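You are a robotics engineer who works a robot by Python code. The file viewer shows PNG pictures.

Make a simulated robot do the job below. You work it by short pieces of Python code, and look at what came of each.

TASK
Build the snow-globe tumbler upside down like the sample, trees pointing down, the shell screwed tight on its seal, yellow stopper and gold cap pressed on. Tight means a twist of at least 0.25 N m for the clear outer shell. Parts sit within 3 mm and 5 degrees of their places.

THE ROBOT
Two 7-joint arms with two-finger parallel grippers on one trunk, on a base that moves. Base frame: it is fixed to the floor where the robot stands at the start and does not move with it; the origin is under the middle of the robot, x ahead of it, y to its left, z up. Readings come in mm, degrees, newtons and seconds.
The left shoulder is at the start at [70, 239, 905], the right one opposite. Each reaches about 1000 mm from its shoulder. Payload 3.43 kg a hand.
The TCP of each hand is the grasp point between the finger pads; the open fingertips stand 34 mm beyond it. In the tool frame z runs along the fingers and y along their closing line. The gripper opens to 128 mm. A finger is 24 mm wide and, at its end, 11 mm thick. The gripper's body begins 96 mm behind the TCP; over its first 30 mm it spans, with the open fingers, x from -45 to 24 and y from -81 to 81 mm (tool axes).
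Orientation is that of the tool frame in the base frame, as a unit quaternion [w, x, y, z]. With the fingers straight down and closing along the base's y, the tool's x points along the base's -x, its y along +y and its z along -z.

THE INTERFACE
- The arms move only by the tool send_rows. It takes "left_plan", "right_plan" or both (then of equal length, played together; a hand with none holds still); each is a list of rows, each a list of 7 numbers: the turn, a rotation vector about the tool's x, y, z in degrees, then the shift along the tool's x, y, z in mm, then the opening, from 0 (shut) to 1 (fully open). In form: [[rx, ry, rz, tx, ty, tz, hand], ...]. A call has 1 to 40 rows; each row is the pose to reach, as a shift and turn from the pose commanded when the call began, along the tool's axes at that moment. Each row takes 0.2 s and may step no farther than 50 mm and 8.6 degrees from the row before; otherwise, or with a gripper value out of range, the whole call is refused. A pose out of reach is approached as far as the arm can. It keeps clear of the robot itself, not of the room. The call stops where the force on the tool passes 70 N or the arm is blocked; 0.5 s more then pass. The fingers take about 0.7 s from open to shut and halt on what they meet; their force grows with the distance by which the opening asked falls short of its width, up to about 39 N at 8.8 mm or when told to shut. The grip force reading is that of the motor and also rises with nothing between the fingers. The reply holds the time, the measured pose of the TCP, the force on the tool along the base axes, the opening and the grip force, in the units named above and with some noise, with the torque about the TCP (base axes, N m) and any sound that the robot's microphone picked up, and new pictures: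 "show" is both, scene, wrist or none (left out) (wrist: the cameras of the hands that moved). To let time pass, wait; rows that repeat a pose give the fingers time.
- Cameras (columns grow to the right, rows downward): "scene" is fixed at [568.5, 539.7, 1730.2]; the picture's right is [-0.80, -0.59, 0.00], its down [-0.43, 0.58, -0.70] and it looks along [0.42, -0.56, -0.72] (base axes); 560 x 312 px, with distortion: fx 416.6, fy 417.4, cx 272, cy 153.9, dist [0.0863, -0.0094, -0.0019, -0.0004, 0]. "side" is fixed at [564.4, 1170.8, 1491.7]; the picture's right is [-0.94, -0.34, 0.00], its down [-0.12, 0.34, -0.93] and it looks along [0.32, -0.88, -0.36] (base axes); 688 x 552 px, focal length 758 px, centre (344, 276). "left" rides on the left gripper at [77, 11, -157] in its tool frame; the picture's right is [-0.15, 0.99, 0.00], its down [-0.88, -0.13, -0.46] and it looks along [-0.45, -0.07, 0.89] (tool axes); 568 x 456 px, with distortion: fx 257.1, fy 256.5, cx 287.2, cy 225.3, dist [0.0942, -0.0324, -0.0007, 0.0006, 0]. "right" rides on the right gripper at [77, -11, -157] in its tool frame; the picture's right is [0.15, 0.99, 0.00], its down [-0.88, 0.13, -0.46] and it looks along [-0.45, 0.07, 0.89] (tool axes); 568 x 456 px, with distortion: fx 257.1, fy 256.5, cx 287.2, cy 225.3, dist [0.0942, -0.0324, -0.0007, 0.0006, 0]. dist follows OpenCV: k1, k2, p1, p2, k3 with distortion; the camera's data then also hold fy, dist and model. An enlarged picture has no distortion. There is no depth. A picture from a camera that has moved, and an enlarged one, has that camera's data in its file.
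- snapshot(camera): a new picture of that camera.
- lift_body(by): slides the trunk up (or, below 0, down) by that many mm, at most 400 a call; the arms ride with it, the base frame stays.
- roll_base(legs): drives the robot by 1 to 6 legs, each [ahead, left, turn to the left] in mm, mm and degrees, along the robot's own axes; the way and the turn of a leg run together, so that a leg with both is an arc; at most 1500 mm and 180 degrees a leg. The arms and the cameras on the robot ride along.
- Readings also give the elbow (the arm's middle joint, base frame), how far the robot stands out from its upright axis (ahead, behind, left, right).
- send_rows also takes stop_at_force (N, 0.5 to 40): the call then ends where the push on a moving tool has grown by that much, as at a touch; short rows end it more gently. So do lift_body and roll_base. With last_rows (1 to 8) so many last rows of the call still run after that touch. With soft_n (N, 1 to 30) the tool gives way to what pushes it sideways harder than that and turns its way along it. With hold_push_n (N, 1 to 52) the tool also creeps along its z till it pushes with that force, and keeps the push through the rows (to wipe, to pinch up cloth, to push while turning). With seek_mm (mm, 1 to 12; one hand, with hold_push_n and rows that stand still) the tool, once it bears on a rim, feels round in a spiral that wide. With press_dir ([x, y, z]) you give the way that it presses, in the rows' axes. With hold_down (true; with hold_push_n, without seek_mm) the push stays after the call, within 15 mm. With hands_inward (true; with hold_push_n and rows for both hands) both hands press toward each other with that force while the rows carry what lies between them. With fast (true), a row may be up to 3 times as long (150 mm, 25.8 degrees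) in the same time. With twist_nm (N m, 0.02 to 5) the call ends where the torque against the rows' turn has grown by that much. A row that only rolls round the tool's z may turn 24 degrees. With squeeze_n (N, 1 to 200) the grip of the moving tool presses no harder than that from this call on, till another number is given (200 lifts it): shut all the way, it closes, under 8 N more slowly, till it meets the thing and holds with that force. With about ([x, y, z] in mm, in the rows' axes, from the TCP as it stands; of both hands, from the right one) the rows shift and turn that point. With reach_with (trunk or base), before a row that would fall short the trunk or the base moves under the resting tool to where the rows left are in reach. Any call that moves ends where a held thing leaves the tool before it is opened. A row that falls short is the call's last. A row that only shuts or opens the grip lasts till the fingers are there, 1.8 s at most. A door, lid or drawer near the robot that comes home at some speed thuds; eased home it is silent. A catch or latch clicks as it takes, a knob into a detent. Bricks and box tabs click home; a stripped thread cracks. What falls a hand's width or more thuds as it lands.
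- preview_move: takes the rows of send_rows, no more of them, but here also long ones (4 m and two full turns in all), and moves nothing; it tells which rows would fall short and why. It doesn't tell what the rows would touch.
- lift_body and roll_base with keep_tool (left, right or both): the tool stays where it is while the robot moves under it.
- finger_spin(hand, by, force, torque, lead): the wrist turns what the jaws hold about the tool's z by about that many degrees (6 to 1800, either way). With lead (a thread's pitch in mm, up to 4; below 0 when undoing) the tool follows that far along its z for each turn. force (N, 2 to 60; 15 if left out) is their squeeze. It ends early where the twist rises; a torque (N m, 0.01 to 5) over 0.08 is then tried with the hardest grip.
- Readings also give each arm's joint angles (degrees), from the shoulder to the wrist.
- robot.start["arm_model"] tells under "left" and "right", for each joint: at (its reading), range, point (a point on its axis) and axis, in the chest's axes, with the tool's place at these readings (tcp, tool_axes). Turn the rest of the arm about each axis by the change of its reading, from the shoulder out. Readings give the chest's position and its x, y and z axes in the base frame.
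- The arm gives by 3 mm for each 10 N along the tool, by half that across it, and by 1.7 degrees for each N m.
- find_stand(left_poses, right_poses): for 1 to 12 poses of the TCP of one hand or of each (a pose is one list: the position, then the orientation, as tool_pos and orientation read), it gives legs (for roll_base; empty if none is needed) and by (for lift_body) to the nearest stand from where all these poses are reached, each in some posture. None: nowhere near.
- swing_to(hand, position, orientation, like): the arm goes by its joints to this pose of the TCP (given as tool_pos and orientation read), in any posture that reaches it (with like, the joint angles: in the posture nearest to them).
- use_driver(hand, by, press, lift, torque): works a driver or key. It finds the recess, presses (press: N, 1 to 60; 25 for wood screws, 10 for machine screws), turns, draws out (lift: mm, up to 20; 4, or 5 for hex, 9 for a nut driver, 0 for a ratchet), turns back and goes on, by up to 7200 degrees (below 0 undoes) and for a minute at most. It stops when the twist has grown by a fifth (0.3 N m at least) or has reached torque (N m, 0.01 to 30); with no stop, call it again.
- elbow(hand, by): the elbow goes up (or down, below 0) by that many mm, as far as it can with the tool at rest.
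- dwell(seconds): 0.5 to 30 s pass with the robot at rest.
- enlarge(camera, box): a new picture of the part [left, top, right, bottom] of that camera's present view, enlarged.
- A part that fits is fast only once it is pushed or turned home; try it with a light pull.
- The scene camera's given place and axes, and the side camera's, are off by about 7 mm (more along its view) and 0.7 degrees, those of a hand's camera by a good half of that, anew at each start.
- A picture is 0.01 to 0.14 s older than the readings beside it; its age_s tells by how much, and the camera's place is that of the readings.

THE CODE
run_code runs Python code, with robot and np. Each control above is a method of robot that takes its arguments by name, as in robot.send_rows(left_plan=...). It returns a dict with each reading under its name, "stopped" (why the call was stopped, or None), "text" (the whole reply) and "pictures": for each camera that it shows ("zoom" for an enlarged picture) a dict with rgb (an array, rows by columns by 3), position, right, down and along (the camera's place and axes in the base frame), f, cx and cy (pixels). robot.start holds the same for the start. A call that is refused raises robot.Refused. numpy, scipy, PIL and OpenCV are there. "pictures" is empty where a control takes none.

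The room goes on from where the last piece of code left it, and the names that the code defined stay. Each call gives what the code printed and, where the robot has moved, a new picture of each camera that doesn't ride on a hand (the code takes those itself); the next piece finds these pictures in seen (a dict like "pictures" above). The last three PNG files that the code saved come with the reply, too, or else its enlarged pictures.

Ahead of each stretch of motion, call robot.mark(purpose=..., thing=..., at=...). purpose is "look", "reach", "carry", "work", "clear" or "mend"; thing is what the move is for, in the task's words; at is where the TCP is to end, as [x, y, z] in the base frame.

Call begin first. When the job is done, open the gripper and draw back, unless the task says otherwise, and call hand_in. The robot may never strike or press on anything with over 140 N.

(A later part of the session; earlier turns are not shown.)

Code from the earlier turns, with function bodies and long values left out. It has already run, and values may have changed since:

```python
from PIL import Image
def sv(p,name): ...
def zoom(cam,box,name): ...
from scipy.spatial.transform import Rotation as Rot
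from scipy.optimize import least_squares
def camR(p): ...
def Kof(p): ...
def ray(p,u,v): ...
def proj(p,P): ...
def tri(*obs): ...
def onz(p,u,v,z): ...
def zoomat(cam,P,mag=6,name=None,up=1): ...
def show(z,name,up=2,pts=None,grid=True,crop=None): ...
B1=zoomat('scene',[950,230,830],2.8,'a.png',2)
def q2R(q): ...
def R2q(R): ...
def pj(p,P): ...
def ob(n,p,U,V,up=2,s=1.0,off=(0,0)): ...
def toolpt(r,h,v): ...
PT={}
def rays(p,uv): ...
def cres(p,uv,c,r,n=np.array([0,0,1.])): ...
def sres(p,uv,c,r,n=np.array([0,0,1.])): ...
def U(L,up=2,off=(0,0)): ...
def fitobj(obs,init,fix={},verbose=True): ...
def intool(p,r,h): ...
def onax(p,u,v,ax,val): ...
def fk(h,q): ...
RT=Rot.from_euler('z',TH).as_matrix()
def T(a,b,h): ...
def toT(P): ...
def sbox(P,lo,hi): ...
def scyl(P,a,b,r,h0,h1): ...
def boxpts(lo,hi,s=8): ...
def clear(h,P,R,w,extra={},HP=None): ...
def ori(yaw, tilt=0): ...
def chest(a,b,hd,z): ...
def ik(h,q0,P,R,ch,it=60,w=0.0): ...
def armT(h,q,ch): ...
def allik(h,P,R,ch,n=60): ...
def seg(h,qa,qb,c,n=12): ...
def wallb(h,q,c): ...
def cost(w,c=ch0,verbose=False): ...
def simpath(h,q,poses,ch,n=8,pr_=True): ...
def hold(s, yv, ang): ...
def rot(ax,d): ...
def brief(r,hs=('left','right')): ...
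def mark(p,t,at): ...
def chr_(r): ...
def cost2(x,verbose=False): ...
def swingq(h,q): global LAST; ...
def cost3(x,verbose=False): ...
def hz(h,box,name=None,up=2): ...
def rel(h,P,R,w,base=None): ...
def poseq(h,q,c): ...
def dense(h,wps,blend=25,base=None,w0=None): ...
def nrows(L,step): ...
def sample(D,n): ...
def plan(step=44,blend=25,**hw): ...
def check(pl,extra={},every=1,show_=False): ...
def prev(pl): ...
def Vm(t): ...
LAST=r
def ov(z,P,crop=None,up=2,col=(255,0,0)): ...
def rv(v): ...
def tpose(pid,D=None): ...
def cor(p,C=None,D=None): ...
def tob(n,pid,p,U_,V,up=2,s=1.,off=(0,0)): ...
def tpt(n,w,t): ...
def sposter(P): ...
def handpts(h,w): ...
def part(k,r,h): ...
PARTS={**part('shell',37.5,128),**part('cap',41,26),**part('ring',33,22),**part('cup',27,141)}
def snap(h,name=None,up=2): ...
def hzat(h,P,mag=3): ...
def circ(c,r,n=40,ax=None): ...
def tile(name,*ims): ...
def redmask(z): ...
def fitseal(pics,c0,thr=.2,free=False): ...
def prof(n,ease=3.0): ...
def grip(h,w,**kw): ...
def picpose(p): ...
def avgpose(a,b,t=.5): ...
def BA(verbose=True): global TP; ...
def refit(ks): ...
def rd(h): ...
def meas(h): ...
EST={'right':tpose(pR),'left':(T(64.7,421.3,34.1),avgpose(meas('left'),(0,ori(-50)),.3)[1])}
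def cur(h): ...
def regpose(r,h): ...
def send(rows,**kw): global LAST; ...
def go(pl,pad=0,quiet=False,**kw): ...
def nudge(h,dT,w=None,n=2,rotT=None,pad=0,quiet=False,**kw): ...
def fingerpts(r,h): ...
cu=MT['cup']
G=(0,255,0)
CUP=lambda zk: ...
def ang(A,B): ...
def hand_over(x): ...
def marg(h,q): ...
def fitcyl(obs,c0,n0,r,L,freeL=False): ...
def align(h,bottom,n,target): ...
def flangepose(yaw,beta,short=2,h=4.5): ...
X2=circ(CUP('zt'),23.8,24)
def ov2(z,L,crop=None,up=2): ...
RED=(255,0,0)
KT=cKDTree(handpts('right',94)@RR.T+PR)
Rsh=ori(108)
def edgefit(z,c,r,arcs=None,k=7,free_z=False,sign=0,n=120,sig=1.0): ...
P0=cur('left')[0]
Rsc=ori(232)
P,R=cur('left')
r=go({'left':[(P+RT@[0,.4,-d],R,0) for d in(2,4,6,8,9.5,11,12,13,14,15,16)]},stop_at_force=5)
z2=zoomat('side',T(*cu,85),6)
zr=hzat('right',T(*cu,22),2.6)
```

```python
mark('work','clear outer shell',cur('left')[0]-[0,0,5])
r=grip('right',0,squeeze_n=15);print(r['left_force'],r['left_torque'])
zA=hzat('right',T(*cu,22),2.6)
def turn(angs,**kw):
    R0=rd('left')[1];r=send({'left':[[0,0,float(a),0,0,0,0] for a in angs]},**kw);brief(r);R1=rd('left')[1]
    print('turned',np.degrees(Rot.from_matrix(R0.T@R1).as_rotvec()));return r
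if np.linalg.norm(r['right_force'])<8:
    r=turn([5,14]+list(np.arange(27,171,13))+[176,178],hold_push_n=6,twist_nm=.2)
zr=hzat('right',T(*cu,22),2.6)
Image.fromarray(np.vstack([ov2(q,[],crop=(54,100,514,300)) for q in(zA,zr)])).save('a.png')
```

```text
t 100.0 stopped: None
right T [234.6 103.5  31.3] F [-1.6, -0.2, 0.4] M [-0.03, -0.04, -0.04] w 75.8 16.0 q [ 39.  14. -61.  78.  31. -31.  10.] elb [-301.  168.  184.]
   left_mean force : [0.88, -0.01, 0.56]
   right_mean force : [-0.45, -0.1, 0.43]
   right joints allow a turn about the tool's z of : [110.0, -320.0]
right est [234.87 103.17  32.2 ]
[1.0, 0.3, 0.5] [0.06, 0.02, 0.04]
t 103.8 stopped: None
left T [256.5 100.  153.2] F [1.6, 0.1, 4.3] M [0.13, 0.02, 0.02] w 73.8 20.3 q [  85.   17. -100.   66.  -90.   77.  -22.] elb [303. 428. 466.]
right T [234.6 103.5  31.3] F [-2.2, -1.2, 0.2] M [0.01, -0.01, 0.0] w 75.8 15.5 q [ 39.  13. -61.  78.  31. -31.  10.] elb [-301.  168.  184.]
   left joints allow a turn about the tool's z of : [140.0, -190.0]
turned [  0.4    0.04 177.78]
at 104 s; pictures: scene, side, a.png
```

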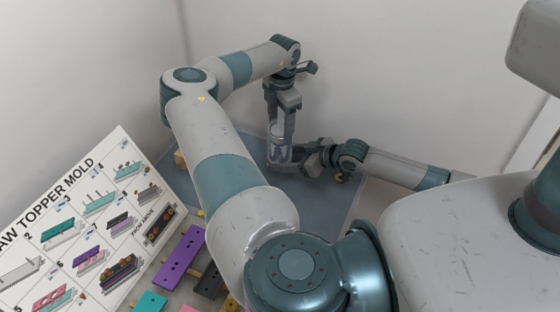

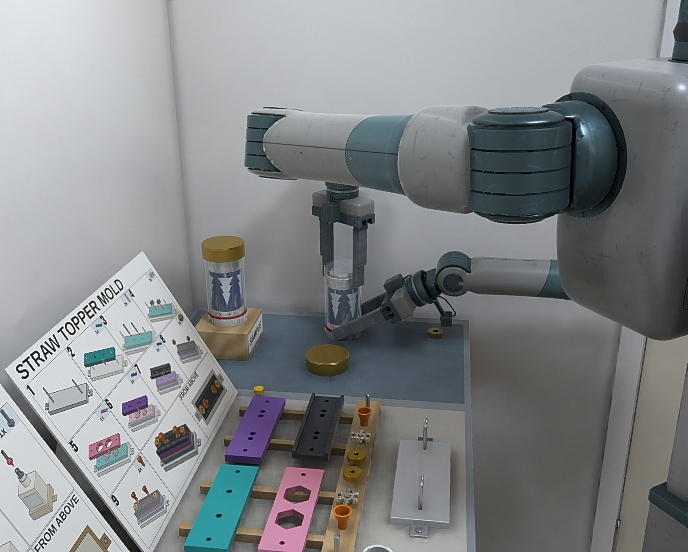

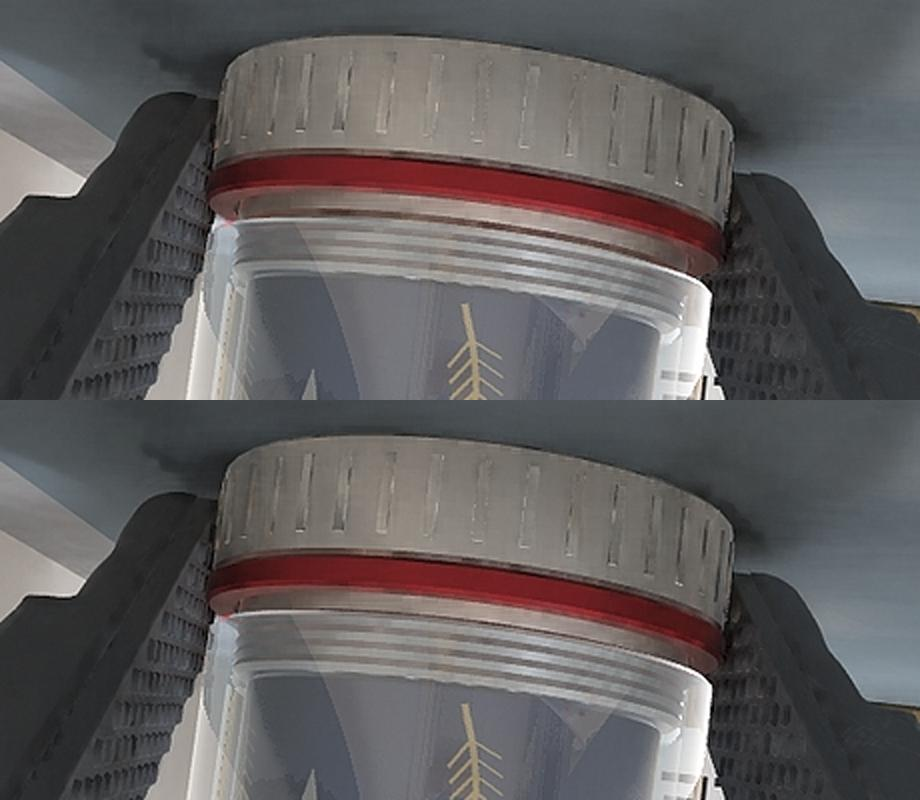

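```python
zB=zr
r=turn([5,14]+list(np.arange(26,131,12))+[131,137,139],hold_push_n=6,twist_nm=.2)
zC=hzat('right',T(*cu,22),2.6)
Image.fromarray(np.hstack([ov2(q,[],crop=(240,165,320,250),up=5) for q in(zA,zB,zC)])).save('a.png')
```

```text
t 107.0 stopped: None
left T [258.8 100.5 151.3] F [0.6, 1.6, 4.0] M [-0.03, -0.05, 0.02] w 73.8 19.3 q [  85.   17.  -99.   66.  -91.   78. -161.] elb [301. 433. 461.]
right T [234.7 103.4  31.3] F [-1.1, -1.0, 0.4] M [0.01, 0.03, -0.11] w 75.8 15.7 q [ 39.  13. -61.  78.  31. -31.  10.] elb [-301.  168.  184.]
   left joints allow a turn about the tool's z of : [10.0, -330.0]
turned [  0.21   0.2  139.08]
at 107 s; pictures: scene, side, a.png
```

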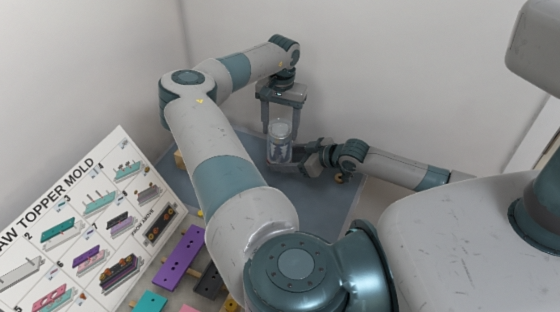

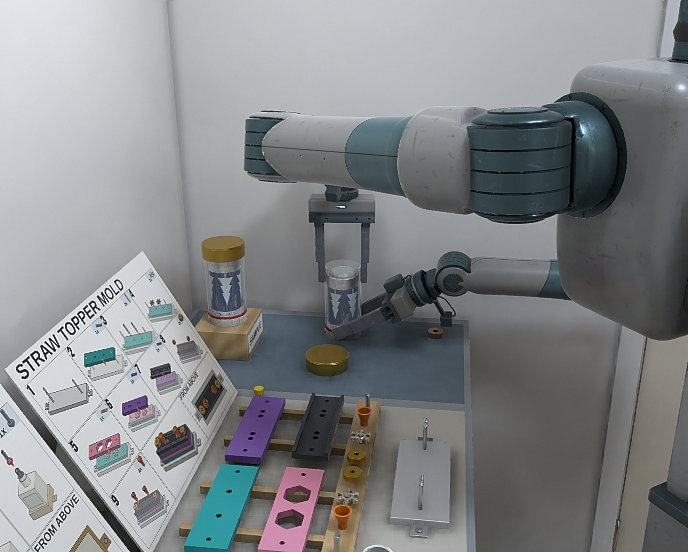

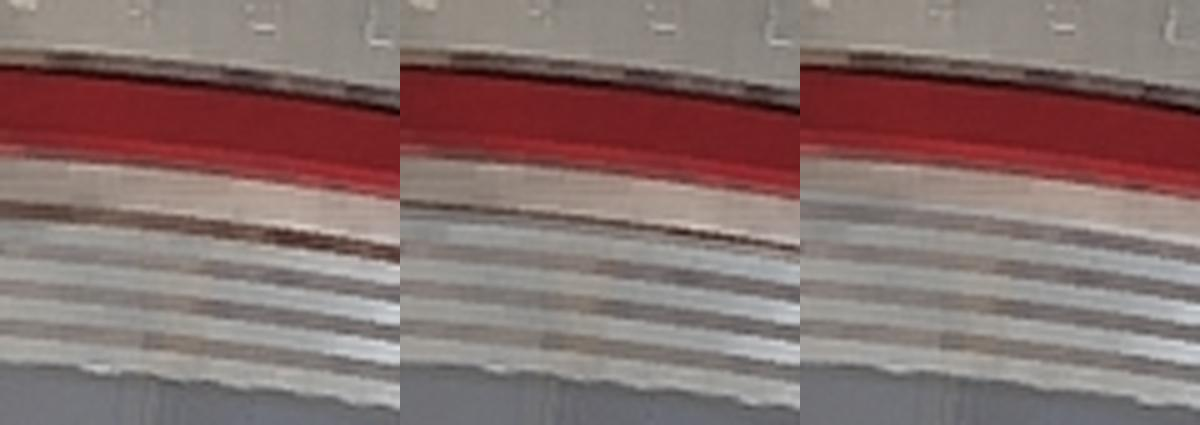

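```python
r=send({'left':[[0,0,0,0,0,-1.3,86/128]]})
angs=[8,24]+list(np.arange(47,301,23))+[314,320,321]
r=send({'left':[[0,0,-float(a),0,0,0,86/128] for a in angs]});brief(r,['left'])
if not r['stopped']:
    r=grip('left',0,squeeze_n=22)
    zD=hzat('right',T(*cu,22),2.6)
    r=turn([5,14]+list(np.arange(26,171,12))+[178,181],hold_push_n=6,twist_nm=.15)
    zE=hzat('right',T(*cu,22),2.6)
    Image.fromarray(np.hstack([ov2(q,[],crop=(240,165,320,250),up=5) for q in(zC,zD,zE)])).save('a.png')
```

```text
t 111.9 stopped: None
left T [258.7  98.7 149.9] F [-0.3, 0.5, -0.1] M [0.01, -0.01, 0.03] w 85.7 0.1 q [ 84.  17. -98.  66. -92.  79. 159.] elb [300. 432. 454.]
   left joints allow a turn about the tool's z of : [330.0, -10.0]
t 113.2 stopped: None
left T [258.3  99.1 149.8] F [-1.6, 0.3, 2.1] M [-0.04, -0.01, 0.02] w 74.2 20.7 q [ 84.  17. -98.  66. -92.  79. 159.] elb [301. 432. 454.]
   left_mean force : [-0.85, 0.3, 0.25]
   right_mean force : [0.59, 0.38, 0.9]
   left joints allow a turn about the tool's z of : [330.0, -10.0]
left est [258.85  99.69 151.43]
t 117.1 stopped: None
left T [258.2 101.1 148.6] F [-1.3, 1.0, 4.0] M [-0.02, 0.0, 0.02] w 74.2 20.2 q [ 84.  17. -98.  66. -92.  79. -22.] elb [300. 432. 454.]
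right T [234.9 101.9  31. ] F [1.6, -0.6, 1.1] M [0.04, -0.03, -0.02] w 75.8 15.4 q [ 39.  13. -61.  78.  31. -31.  10.] elb [-303.  162.  185.]
   left joints allow a turn about the tool's z of : [150.0, -190.0]
turned [   0.3    -0.45 -179.01]
at 117 s; pictures: scene, side, a.png
```

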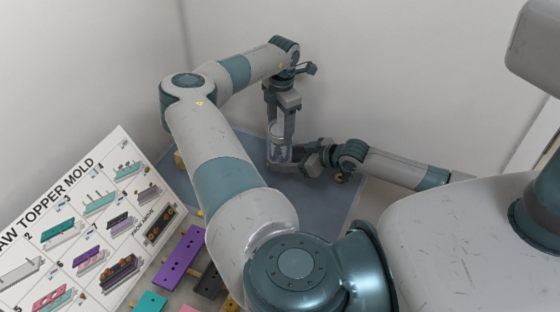

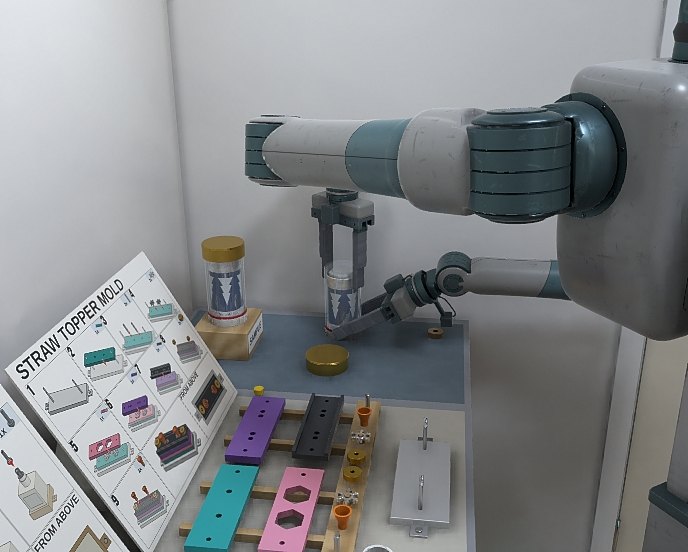

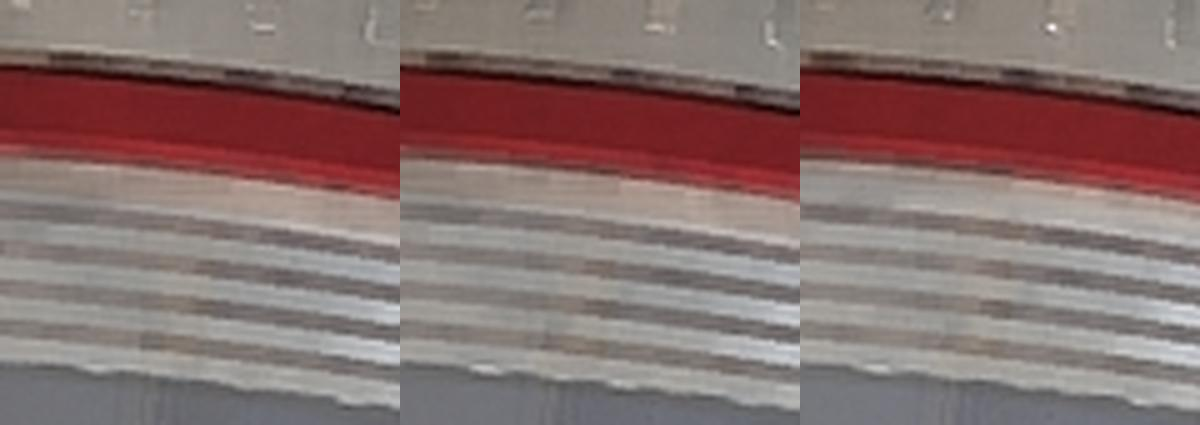

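```python
r=turn([4,11,19,27,35,42,48,53]+list(np.arange(57,145,3)),hold_push_n=6,twist_nm=.3)
zF=hzat('right',T(*cu,22),2.6)
tile('a.png',ov2(zF,[],crop=(54,100,514,312)),ov2(zF,[],crop=(240,165,320,250),up=5))
```

```text
t 125.3 stopped: None
left T [258.6  98.6 147.9] F [-1.9, 1.0, 6.1] M [0.04, 0.03, 0.03] w 74.2 20.4 q [  84.   17.  -98.   66.  -92.   79. -166.] elb [299. 435. 451.]
right T [234.9 101.9  31. ] F [0.8, 0.1, 0.2] M [0.03, -0.05, -0.01] w 75.8 15.4 q [ 39.  13. -61.  78.  31. -31.  10.] elb [-303.  162.  185.]
   left joints allow a turn about the tool's z of : [0.0, -340.0]
turned [ -0.26   0.13 143.92]
at 125 s; pictures: scene, side, a.png
```

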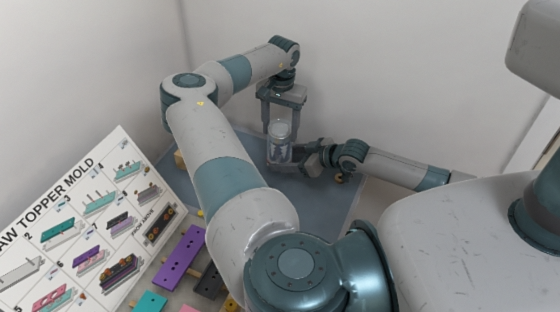

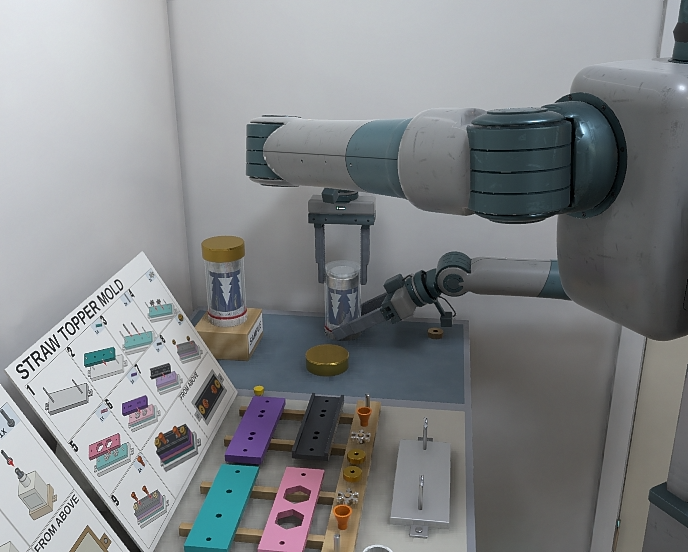

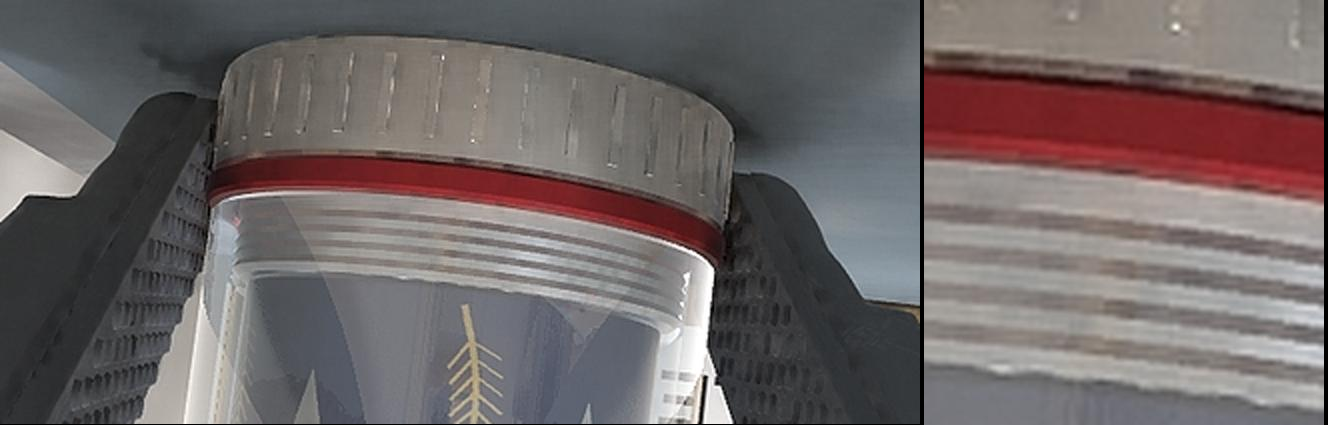

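```python
r=send({'left':[[0,0,0,0,0,-1.3,86/128]]})
angs=[8,24]+list(np.arange(47,186,23))+[202,209,210]
r=send({'left':[[0,0,-float(a),0,0,0,86/128] for a in angs]})
if not r['stopped']:
    r=grip('left',0,squeeze_n=22,quiet=True)
    r=turn(list(np.arange(4,161,4)),hold_push_n=6,twist_nm=.3)
zG=hzat('right',T(*cu,22),2.6)
tile('a.png',ov2(zG,[],crop=(54,100,514,312)),ov2(zG,[],crop=(240,165,320,250),up=5))
```

```text
t 134.5 stopped: stopped in row 22 (left hand): the torque grew by the amount asked; the commanded pose is now the measured one
left T [260.   99.1 146.3] F [-0.7, 1.3, 0.8] M [0.01, -0.05, -0.4] w 74.7 19.8 q [ 83.  17. -96.  65. -93.  80. -36.] elb [303. 432. 446.]
right T [237.  102.   32.5] F [0.5, -0.4, 0.9] M [0.09, -0.07, 0.43] w 75.8 16.0 q [ 39.  13. -61.  78.  32. -31.   9.] elb [-300.  164.  184.]
   left joints allow a turn about the tool's z of : [130.0, -210.0]
   stopped in row 22 (left hand) : the torque grew by the amount asked; the commanded pose is now the measured one
turned [ 0.02 -0.29 79.99]
at 135 s; pictures: scene, side, a.png
```

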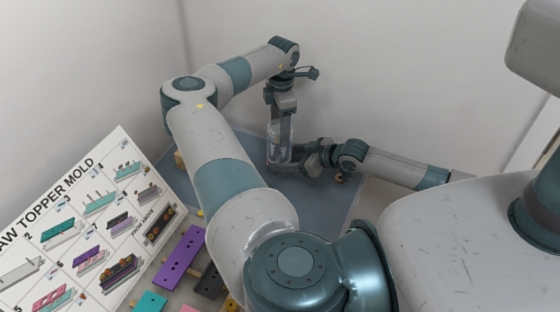

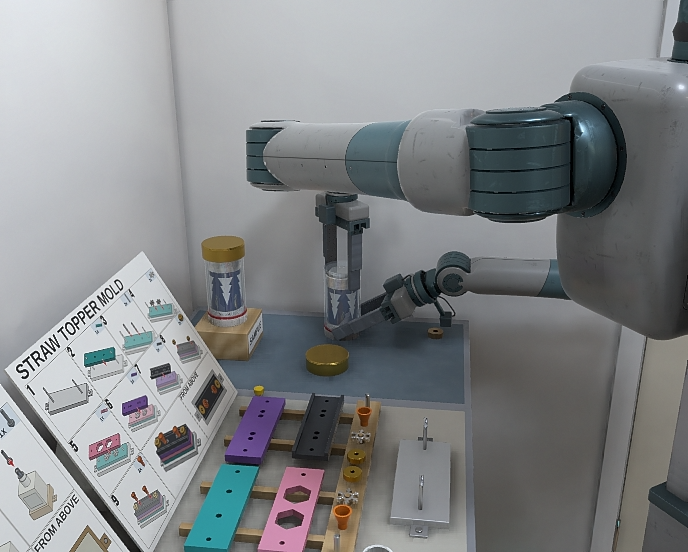

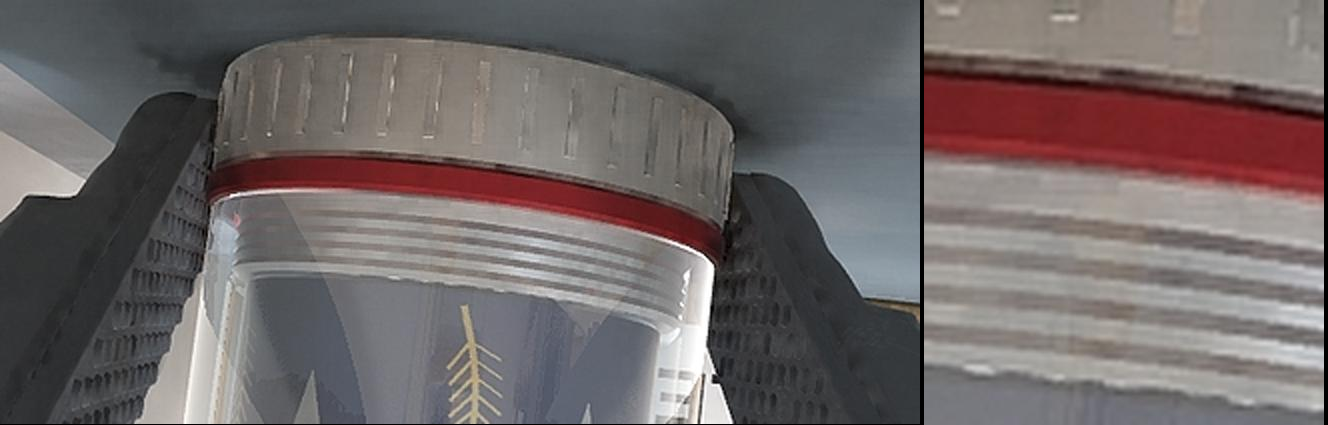

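```python
r=turn([.5,1,1.5,2],twist_nm=.08)
zH=hzat('right',T(*cu,22),2.6);z2=zoomat('side',T(*cu,80),6)
X=np.vstack([circ(T(*cu,148.3),37.45,24),circ(T(*cu,148.3),5.8,8),circ(CUP('zf'),38.2,24)])
tile('a.png',ov2(zH,[],crop=(54,100,514,312)),ov2(z2,[(X,G)],crop=(204,30,484,522)))
```

```text
t 135.7 stopped: None
left T [258.   99.5 146.4] F [-0.4, 1.0, 1.1] M [-0.01, -0.01, 0.09] w 74.7 19.9 q [ 83.  17. -96.  65. -93.  80. -36.] elb [303. 432. 446.]
right T [236.9 101.7  32.4] F [-0.3, -0.8, -0.2] M [0.04, -0.08, -0.1] w 75.8 15.3 q [ 38.  13. -60.  79.  30. -32.  10.] elb [-302.  169.  182.]
   left joints allow a turn about the tool's z of : [130.0, -210.0]
turned [ 0.2  -0.16  0.61]
at 136 s; pictures: scene, side, a.png
```

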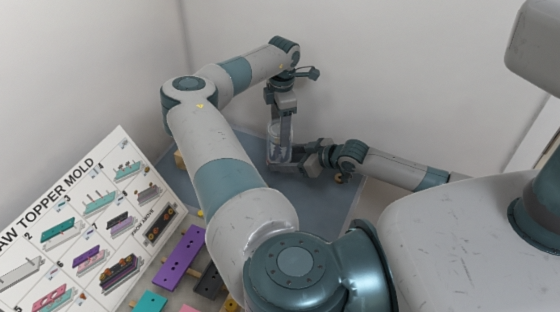

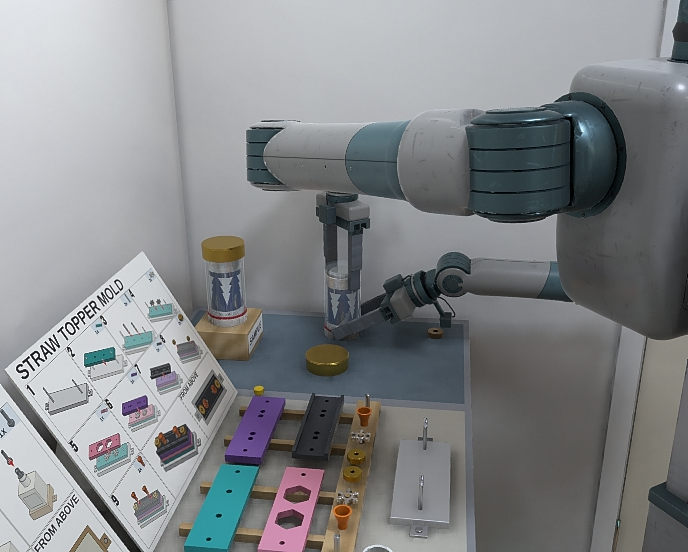

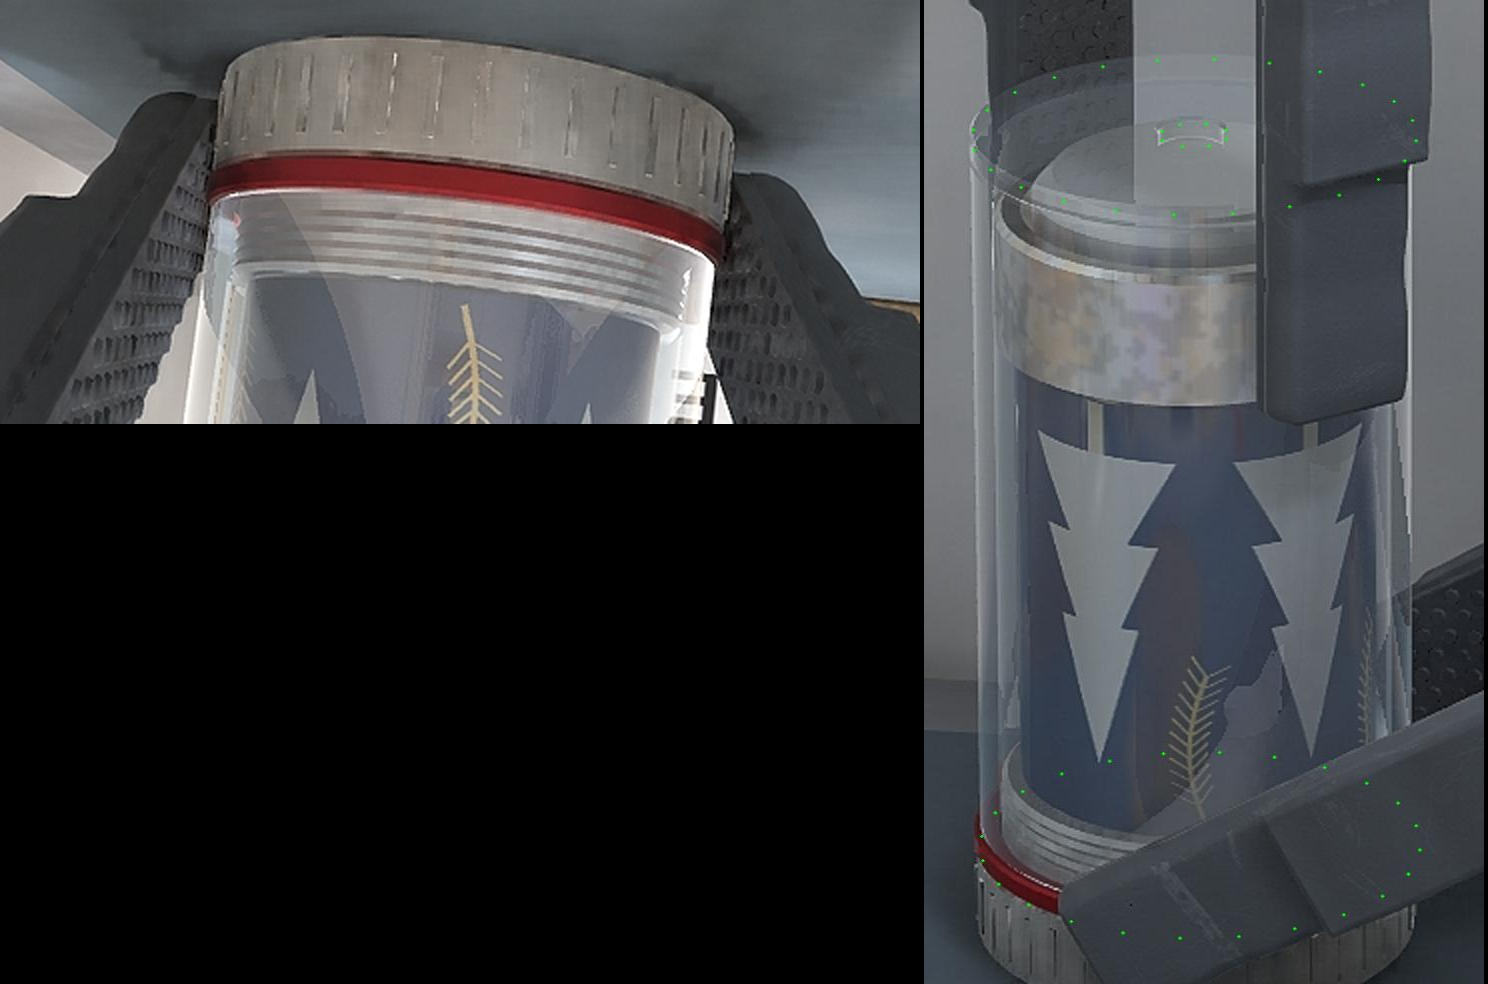

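```python
r=turn([.5,1,1.5,1.5,1.5])
```

```text
t 136.7 stopped: None
left T [257.4  99.5 146.4] F [0.9, -0.6, 0.3] M [-0.05, 0.01, 0.45] w 74.7 19.4 q [ 83.  17. -96.  66. -94.  80. -37.] elb [299. 432. 448.]
right T [236.5 101.6  32.4] F [-0.8, 0.8, 0.0] M [-0.1, -0.06, -0.41] w 75.8 15.5 q [ 38.  13. -59.  79.  28. -32.  11.] elb [-305.  177.  182.]
   left_mean force : [1.45, -2.16, 0.28]
   right_mean force : [-0.62, 1.34, 0.99]
   left joints allow a turn about the tool's z of : [130.0, -210.0]
turned [0.21 0.1  1.18]
at 137 s; pictures: scene, side
```

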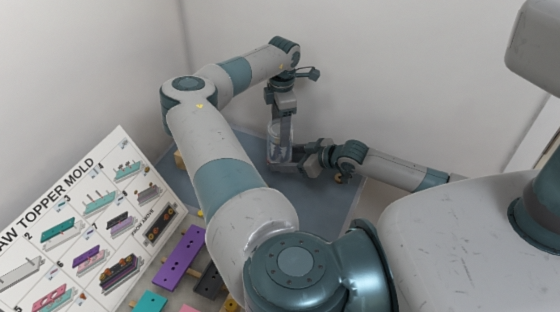

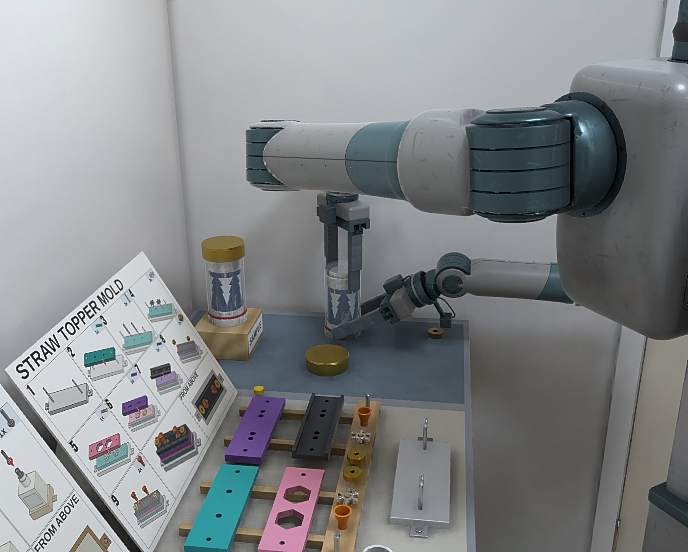

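```python
st=toT(PT['stop'])[:2];P0,R0=cur('left');Rst=ori(20)
PARTS={**part('cap',41,26),**part('cup',37.5,148.5)}
mark('clear','clear outer shell',P0+[0,0,60]);r=grip('left',90,quiet=True)
p1=plan(left=[(P0+[0,0,62],R0,90),(T(330,290,185),Rst,50),(T(*st,120),Rst,34),(T(*st,58),Rst,34)],step=42,blend=16);check(p1,PARTS);prev(p1)
mark('reach','yellow stopper',T(*st,40));r=go(p1,pad=1)
z=hzat('left',T(*st,12),4.5);z2=zoomat('side',T(*st,15),6)
X=np.vstack([circ(T(*st,14.1),9,16),circ(T(*st,6.5),9,16)])
tile('a.png',ov2(z,[(X-[0,0,1.7],G),(fingerpts(LAST,'left'),RED)],crop=(124,108,444,378)),ov2(z2,[(X,G),(fingerpts(LAST,'left')+[0,0,1.7],RED)],crop=(244,190,444,350),up=4))
```

```text
left 14 rows; q [  75.   54. -101.   98. -103.   69.  -58.] err 0.0 elbow [404. 682. 427.] min elbow b 429 {'poster': 32.1, 'wall': 47.8, 'table': 24.0, 'mold': -6.2, 'cup': 7.2}
hands apart 41.3
every row is in reach
t 141.5 stopped: None
left T [375.8 371.3  56.7] F [0.7, 0.2, -1.6] M [-0.04, 0.02, 0.0] w 33.5 0.1 q [  74.   53. -100.   97. -103.   69.  -60.] elb [401. 683. 423.]
   left joints allow a turn about the tool's z of : [110.0, -230.0]
left est [373.25 370.92  57.66] meas [375.53 371.34  56.86]
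at 142 s; pictures: scene, side, a.png
```

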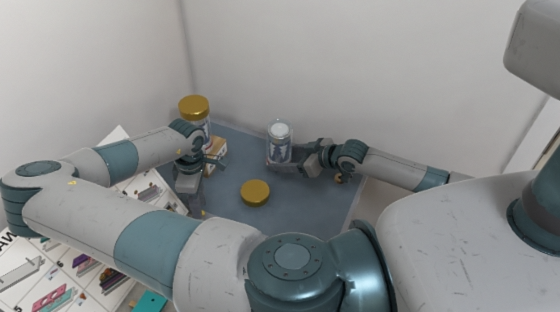

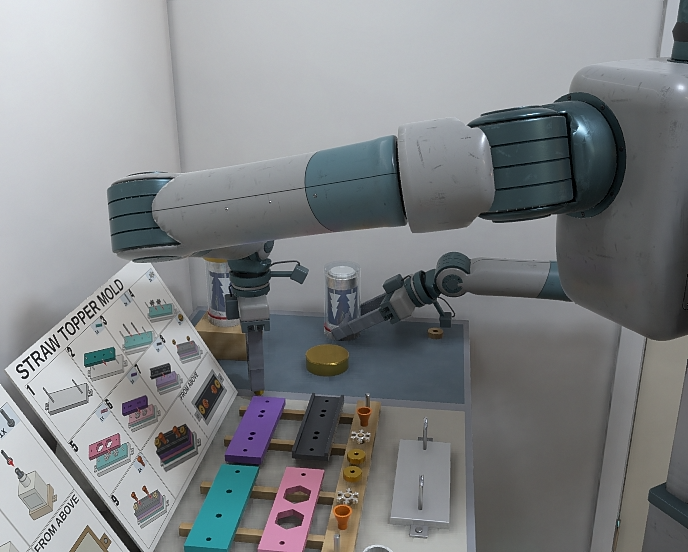

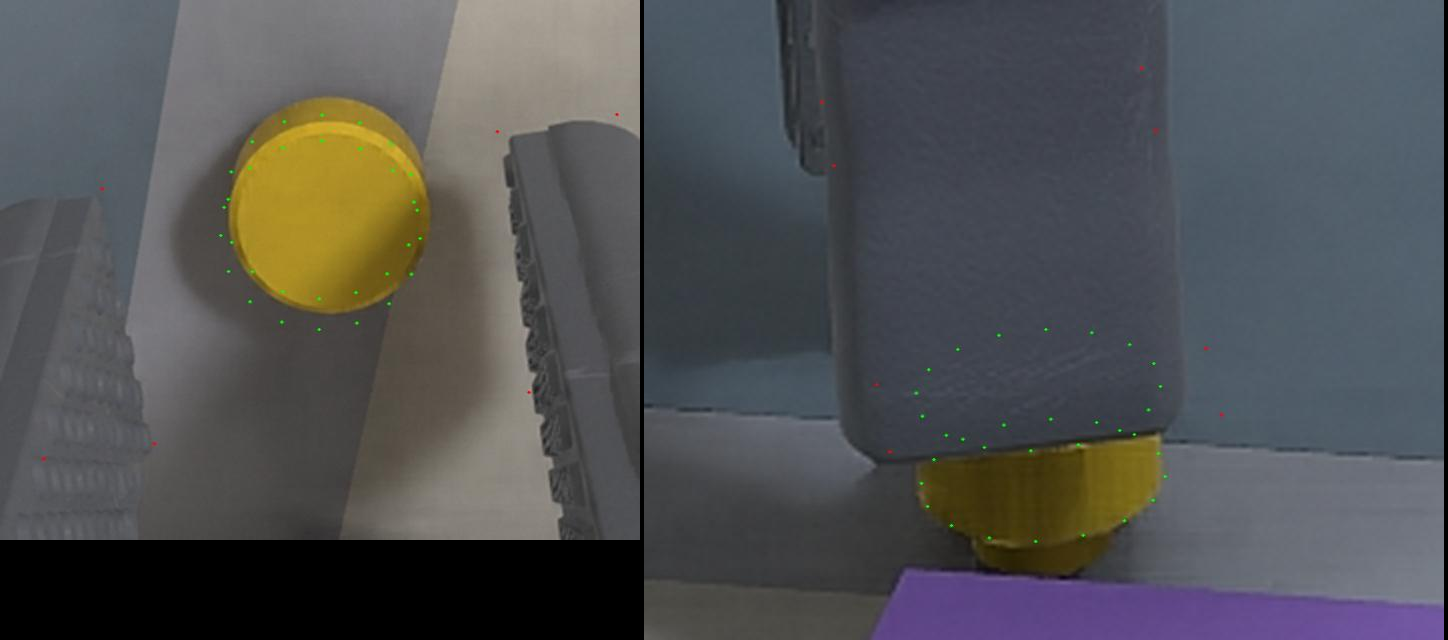

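```python
print('purple hole',toT(PT['pu1']),'corner',toT(onz(cor(B1),*U([(404,134)])[0],PT['pu1'][2])))
EST['left']=(T(375.1,370.45,56.8),EST['left'][1])
P,R=cur('left');r=go({'left':[(P+RT@[-2.8,.3,-d],R,30) for d in(3,8,12.5,15.5,17)]},pad=1,stop_at_force=3)
z=hzat('left',T(*st,12),4.5);z2=zoomat('side',T(*st,15),6)
tile('a.png',ov2(z,[(X-[0,0,1.7],G),(fingerpts(LAST,'left'),RED)],crop=(124,108,444,378)),ov2(z2,[(X,G),(fingerpts(LAST,'left')+[0,0,1.7],RED)],crop=(244,190,444,350),up=3))
```

```text
purple hole [341.57 433.99  26.81] corner [368.26 419.17  26.8 ]
t 142.9 stopped: None
left T [371.3 369.9  40.9] F [-0.7, 0.4, 0.0] M [0.0, 0.02, -0.04] w 29.2 0.0 q [  73.   52. -100.   96. -104.   68.  -59.] elb [400. 682. 416.]
   left joints allow a turn about the tool's z of : [110.0, -230.0]
left est [372.16 370.65  39.87] meas [370.92 369.79  40.51]
at 143 s; pictures: scene, side, a.png
```

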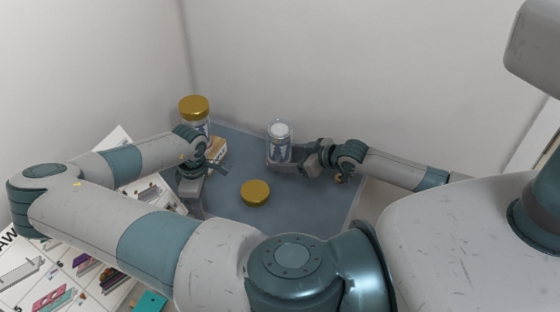

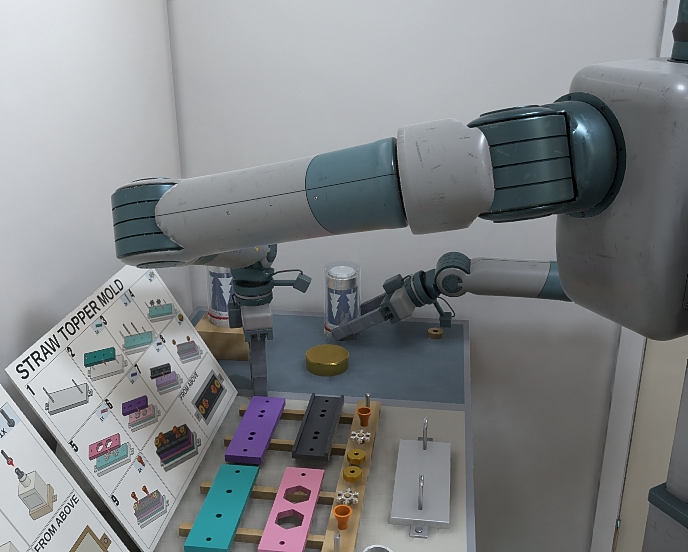

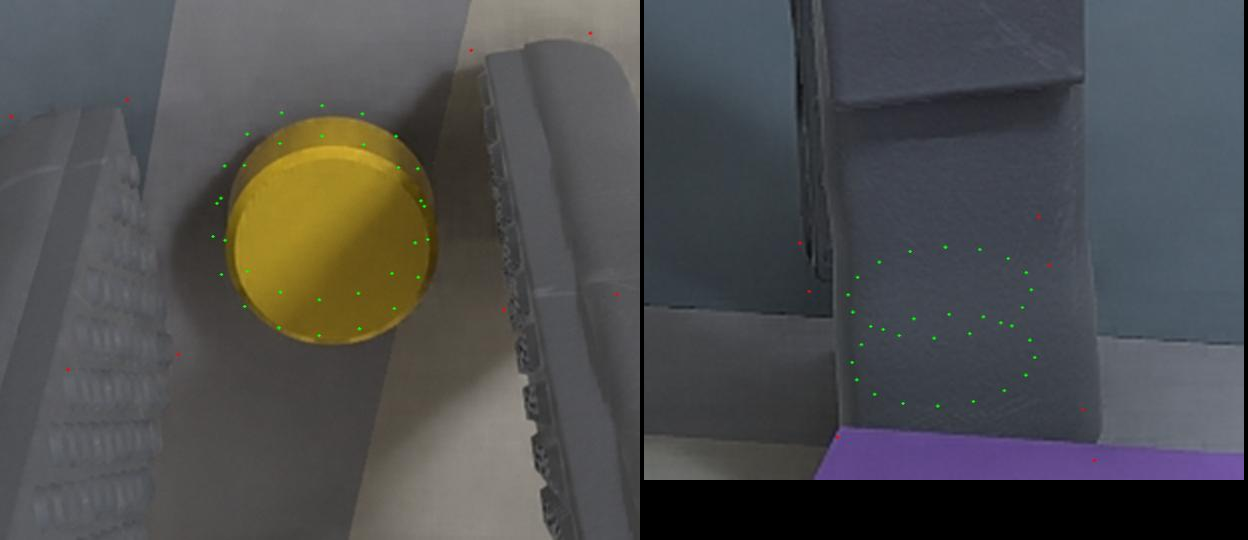

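```python
r=grip('left',0,squeeze_n=25)
zh2=zoomat('side',T(*cu,150),6);zh1=zoomat('scene',T(*cu,150),6);zg0=hzat('left',T(*st,12),4.5)
if 15<r['left_grip_width']<20:
    P0=cur('left')[0];Rp=ori(95)
    p1=plan(left=[(P0+[0,0,60],Rst,0),(T(320,270,195),ori(55),0),(T(cu[0],cu[1]+8,225),Rp,0),(T(*cu,196),Rp,0)],step=42,blend=16);check(p1,PARTS)
    mark('carry','yellow stopper',T(*cu,182));r=go(p1,pad=1)
    z2=zoomat('side',T(*cu,150),6);z1=zoomat('scene',T(*cu,150),6);z=hzat('left',T(*cu,150),3)
    Image.fromarray(np.vstack([np.hstack([ov2(q,[],crop=(284,206,404,301),up=5) for q in(zh2,z2)]),np.hstack([ov2(q,[],crop=(220,100,340,185),up=5) for q in(zh1,z1)])])).save('a.png')
    show(z,'b.png',2,crop=(104,48,464,418))
```

```text
t 144.3 stopped: None
left T [371.3 370.2  40.8] F [0.5, 0.0, 0.2] M [-0.02, -0.01, 0.03] w 16.4 23.5 q [  73.   52. -100.   96. -104.   68.  -59.] elb [400. 684. 415.]
   left_mean force : [0.0, -0.01, 0.19]
   right_mean force : [0.03, 0.23, 0.62]
   left joints allow a turn about the tool's z of : [110.0, -230.0]
left est [372.09 370.55  39.93]
left 16 rows; q [ 85.  18. -92.  68. -93.  85.  19.] err 0.0 elbow [307. 434. 466.] min elbow b 434 {'poster': 29.0, 'wall': 16.7, 'table': 19.3, 'mold': 2.3, 'cup': 13.5}
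hands apart 78.0
t 147.9 stopped: None
left T [257.3 100.1 198.2] F [0.4, 0.1, -0.3] M [0.02, -0.01, 0.0] w 16.5 24.6 q [ 86.  18. -93.  69. -93.  84.  19.] elb [309. 439. 472.]
   left joints allow a turn about the tool's z of : [190.0, -150.0]
left est [259.05  99.95 196.46] meas [257.94  99.81 197.54]
at 148 s; pictures: scene, side, a.png, b.png
```

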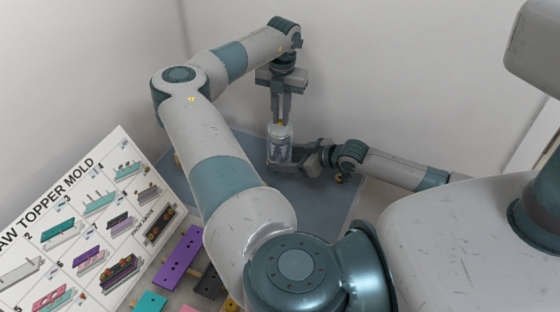

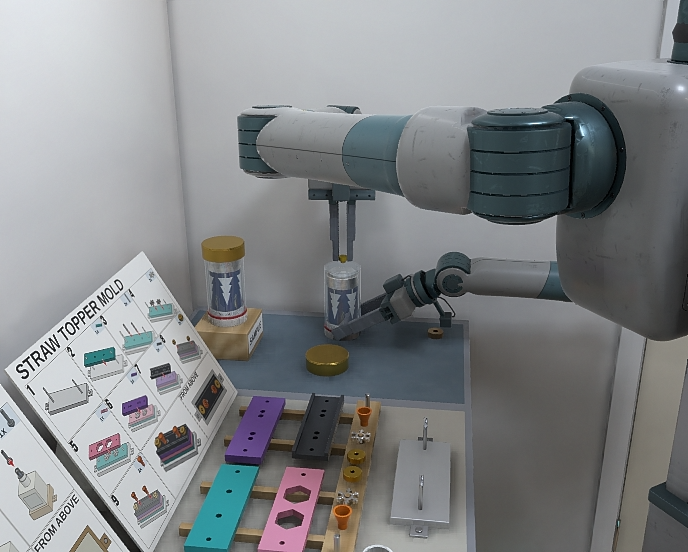

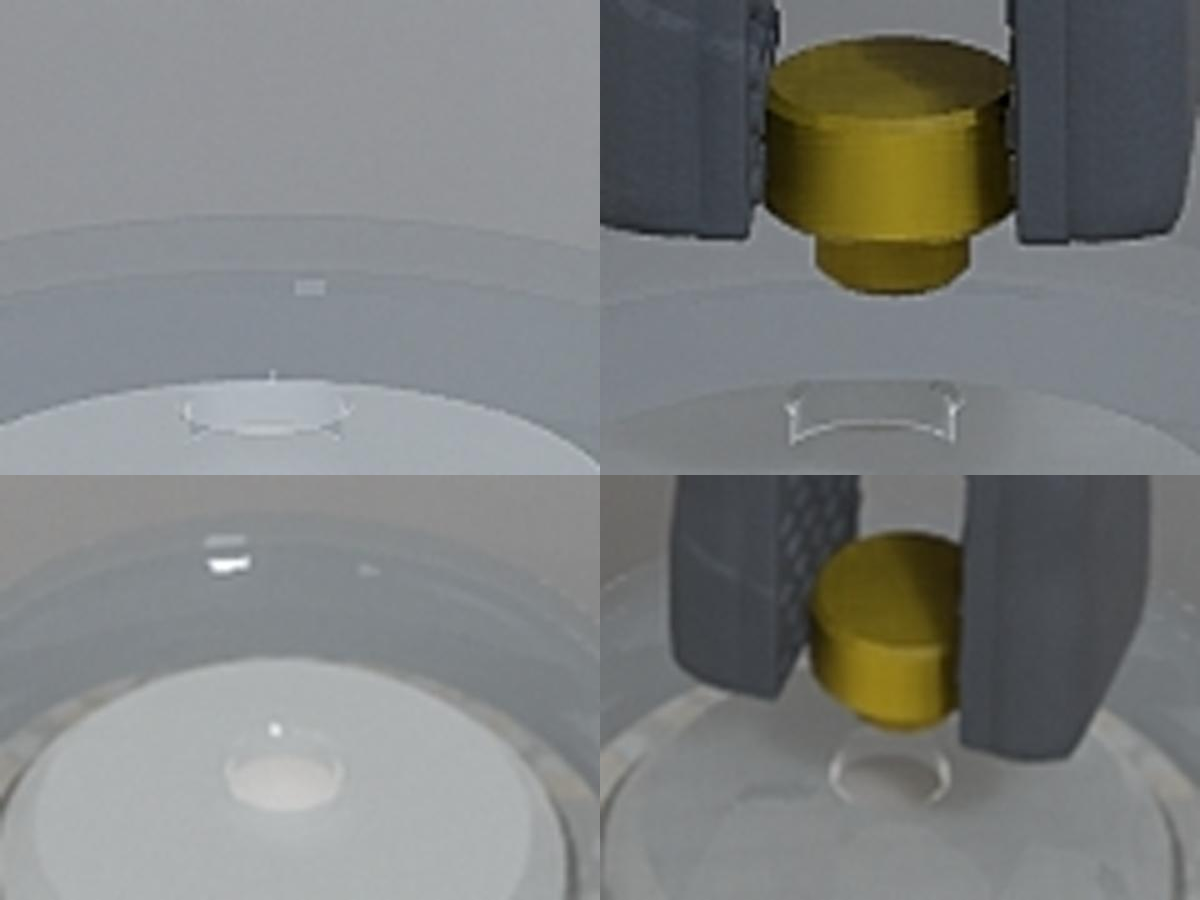

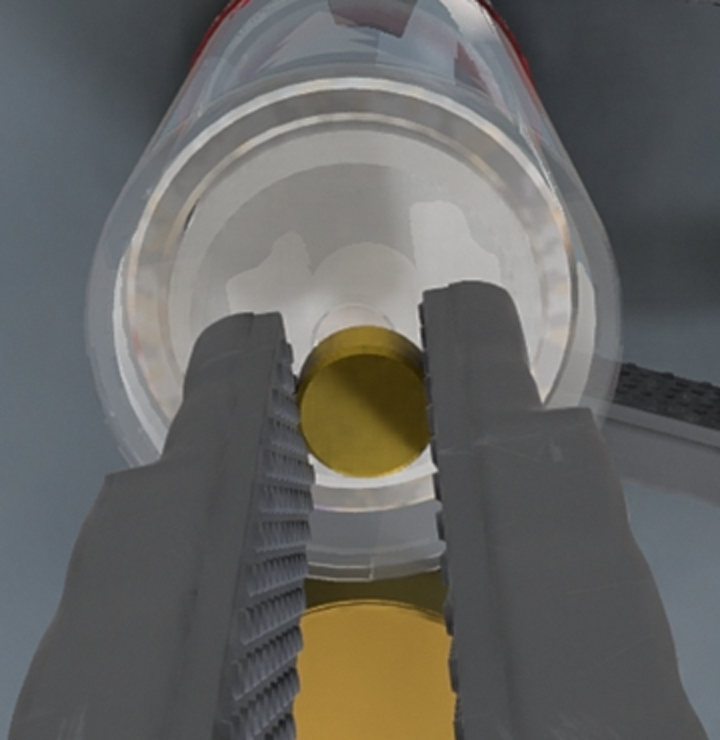

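```python
q2,q1_,ql_=cor(z2),cor(z1),cor(z)
a2=U([(292,76),(273,407)],5,(284,206));a1=U([(304,116),(290,297)],5,(220,100));al=U([(365,415)],2,(104,48))
S_=tri((q2,*a2[0]),(q1_,*a1[0]));H_=tri((q2,*a2[1]),(q1_,*a1[1]));print(toT(S_[0]),S_[1],toT(H_[0]),H_[1])
uvh=U([(353,302),(314,336),(392,330),(328,311),(378,310)],2,(104,48))
hl=least_squares(lambda x:cres(ql_,uvh,np.r_[x,H_[0][2]-2.5],5.9),H_[0][:2]).x;ah=pj(ql_,np.r_[hl,H_[0][2]-2.5])[0]
def tri2(*obs):
    A=np.zeros((3,3));b=np.zeros(3)
    for p,u,v in obs:
        o,d=ray(p,u,v);M_=np.eye(3)-np.outer(d,d);A+=M_;b+=M_@o
    return np.linalg.solve(A,b)
for sel in([0,1],[0,2],[1,2],[0,1,2]):
    Sx=tri2(*[[(q2,*a2[0]),(q1_,*a1[0]),(ql_,*al[0])][i] for i in sel]);Hx=tri2(*[[(q2,*a2[1]),(q1_,*a1[1]),(ql_,*ah)][i] for i in sel]);print(sel,(Hx-Sx)@RT)
```

```text
[258.31 102.06 173.3 ] [0.0, 0.0] [259.93 100.59 149.  ] [0.1, 0.1]
[0, 1] [  1.63  -1.48 -24.29]
[0, 2] [  1.54  -0.62 -23.98]
[1, 2] [  1.4   -0.8  -23.72]
[0, 1, 2] [  1.47  -0.77 -23.89]
at 148 s; pictures: none, as the robot has not moved
```

```python
r=nudge('left',[1.5,-.75,-7.5],n=3,pad=1)
def stopview(name='a.png'):
    z2=zoomat('side',T(*cu,150),6);z1=zoomat('scene',T(*cu,150),6);z=hzat('left',T(*cu,150),3)
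    tile(name,ov2(z2,[],crop=(284,216,404,311),up=5),ov2(z1,[],crop=(220,105,340,200),up=5),ov2(z,[],crop=(204,128,364,288),up=3));return z2,z1,z
z2,z1,z=stopview()
```

```text
t 148.9 stopped: None
left T [259.2 100.2 189.6] F [-0.9, 1.1, 0.1] M [0.0, 0.0, 0.01] w 16.5 24.1 q [ 85.  18. -93.  68. -93.  84.  19.] elb [305. 436. 465.]
   left joints allow a turn about the tool's z of : [190.0, -150.0]
left est [260.43  99.24 189.07]
at 149 s; pictures: scene, side, a.png
```

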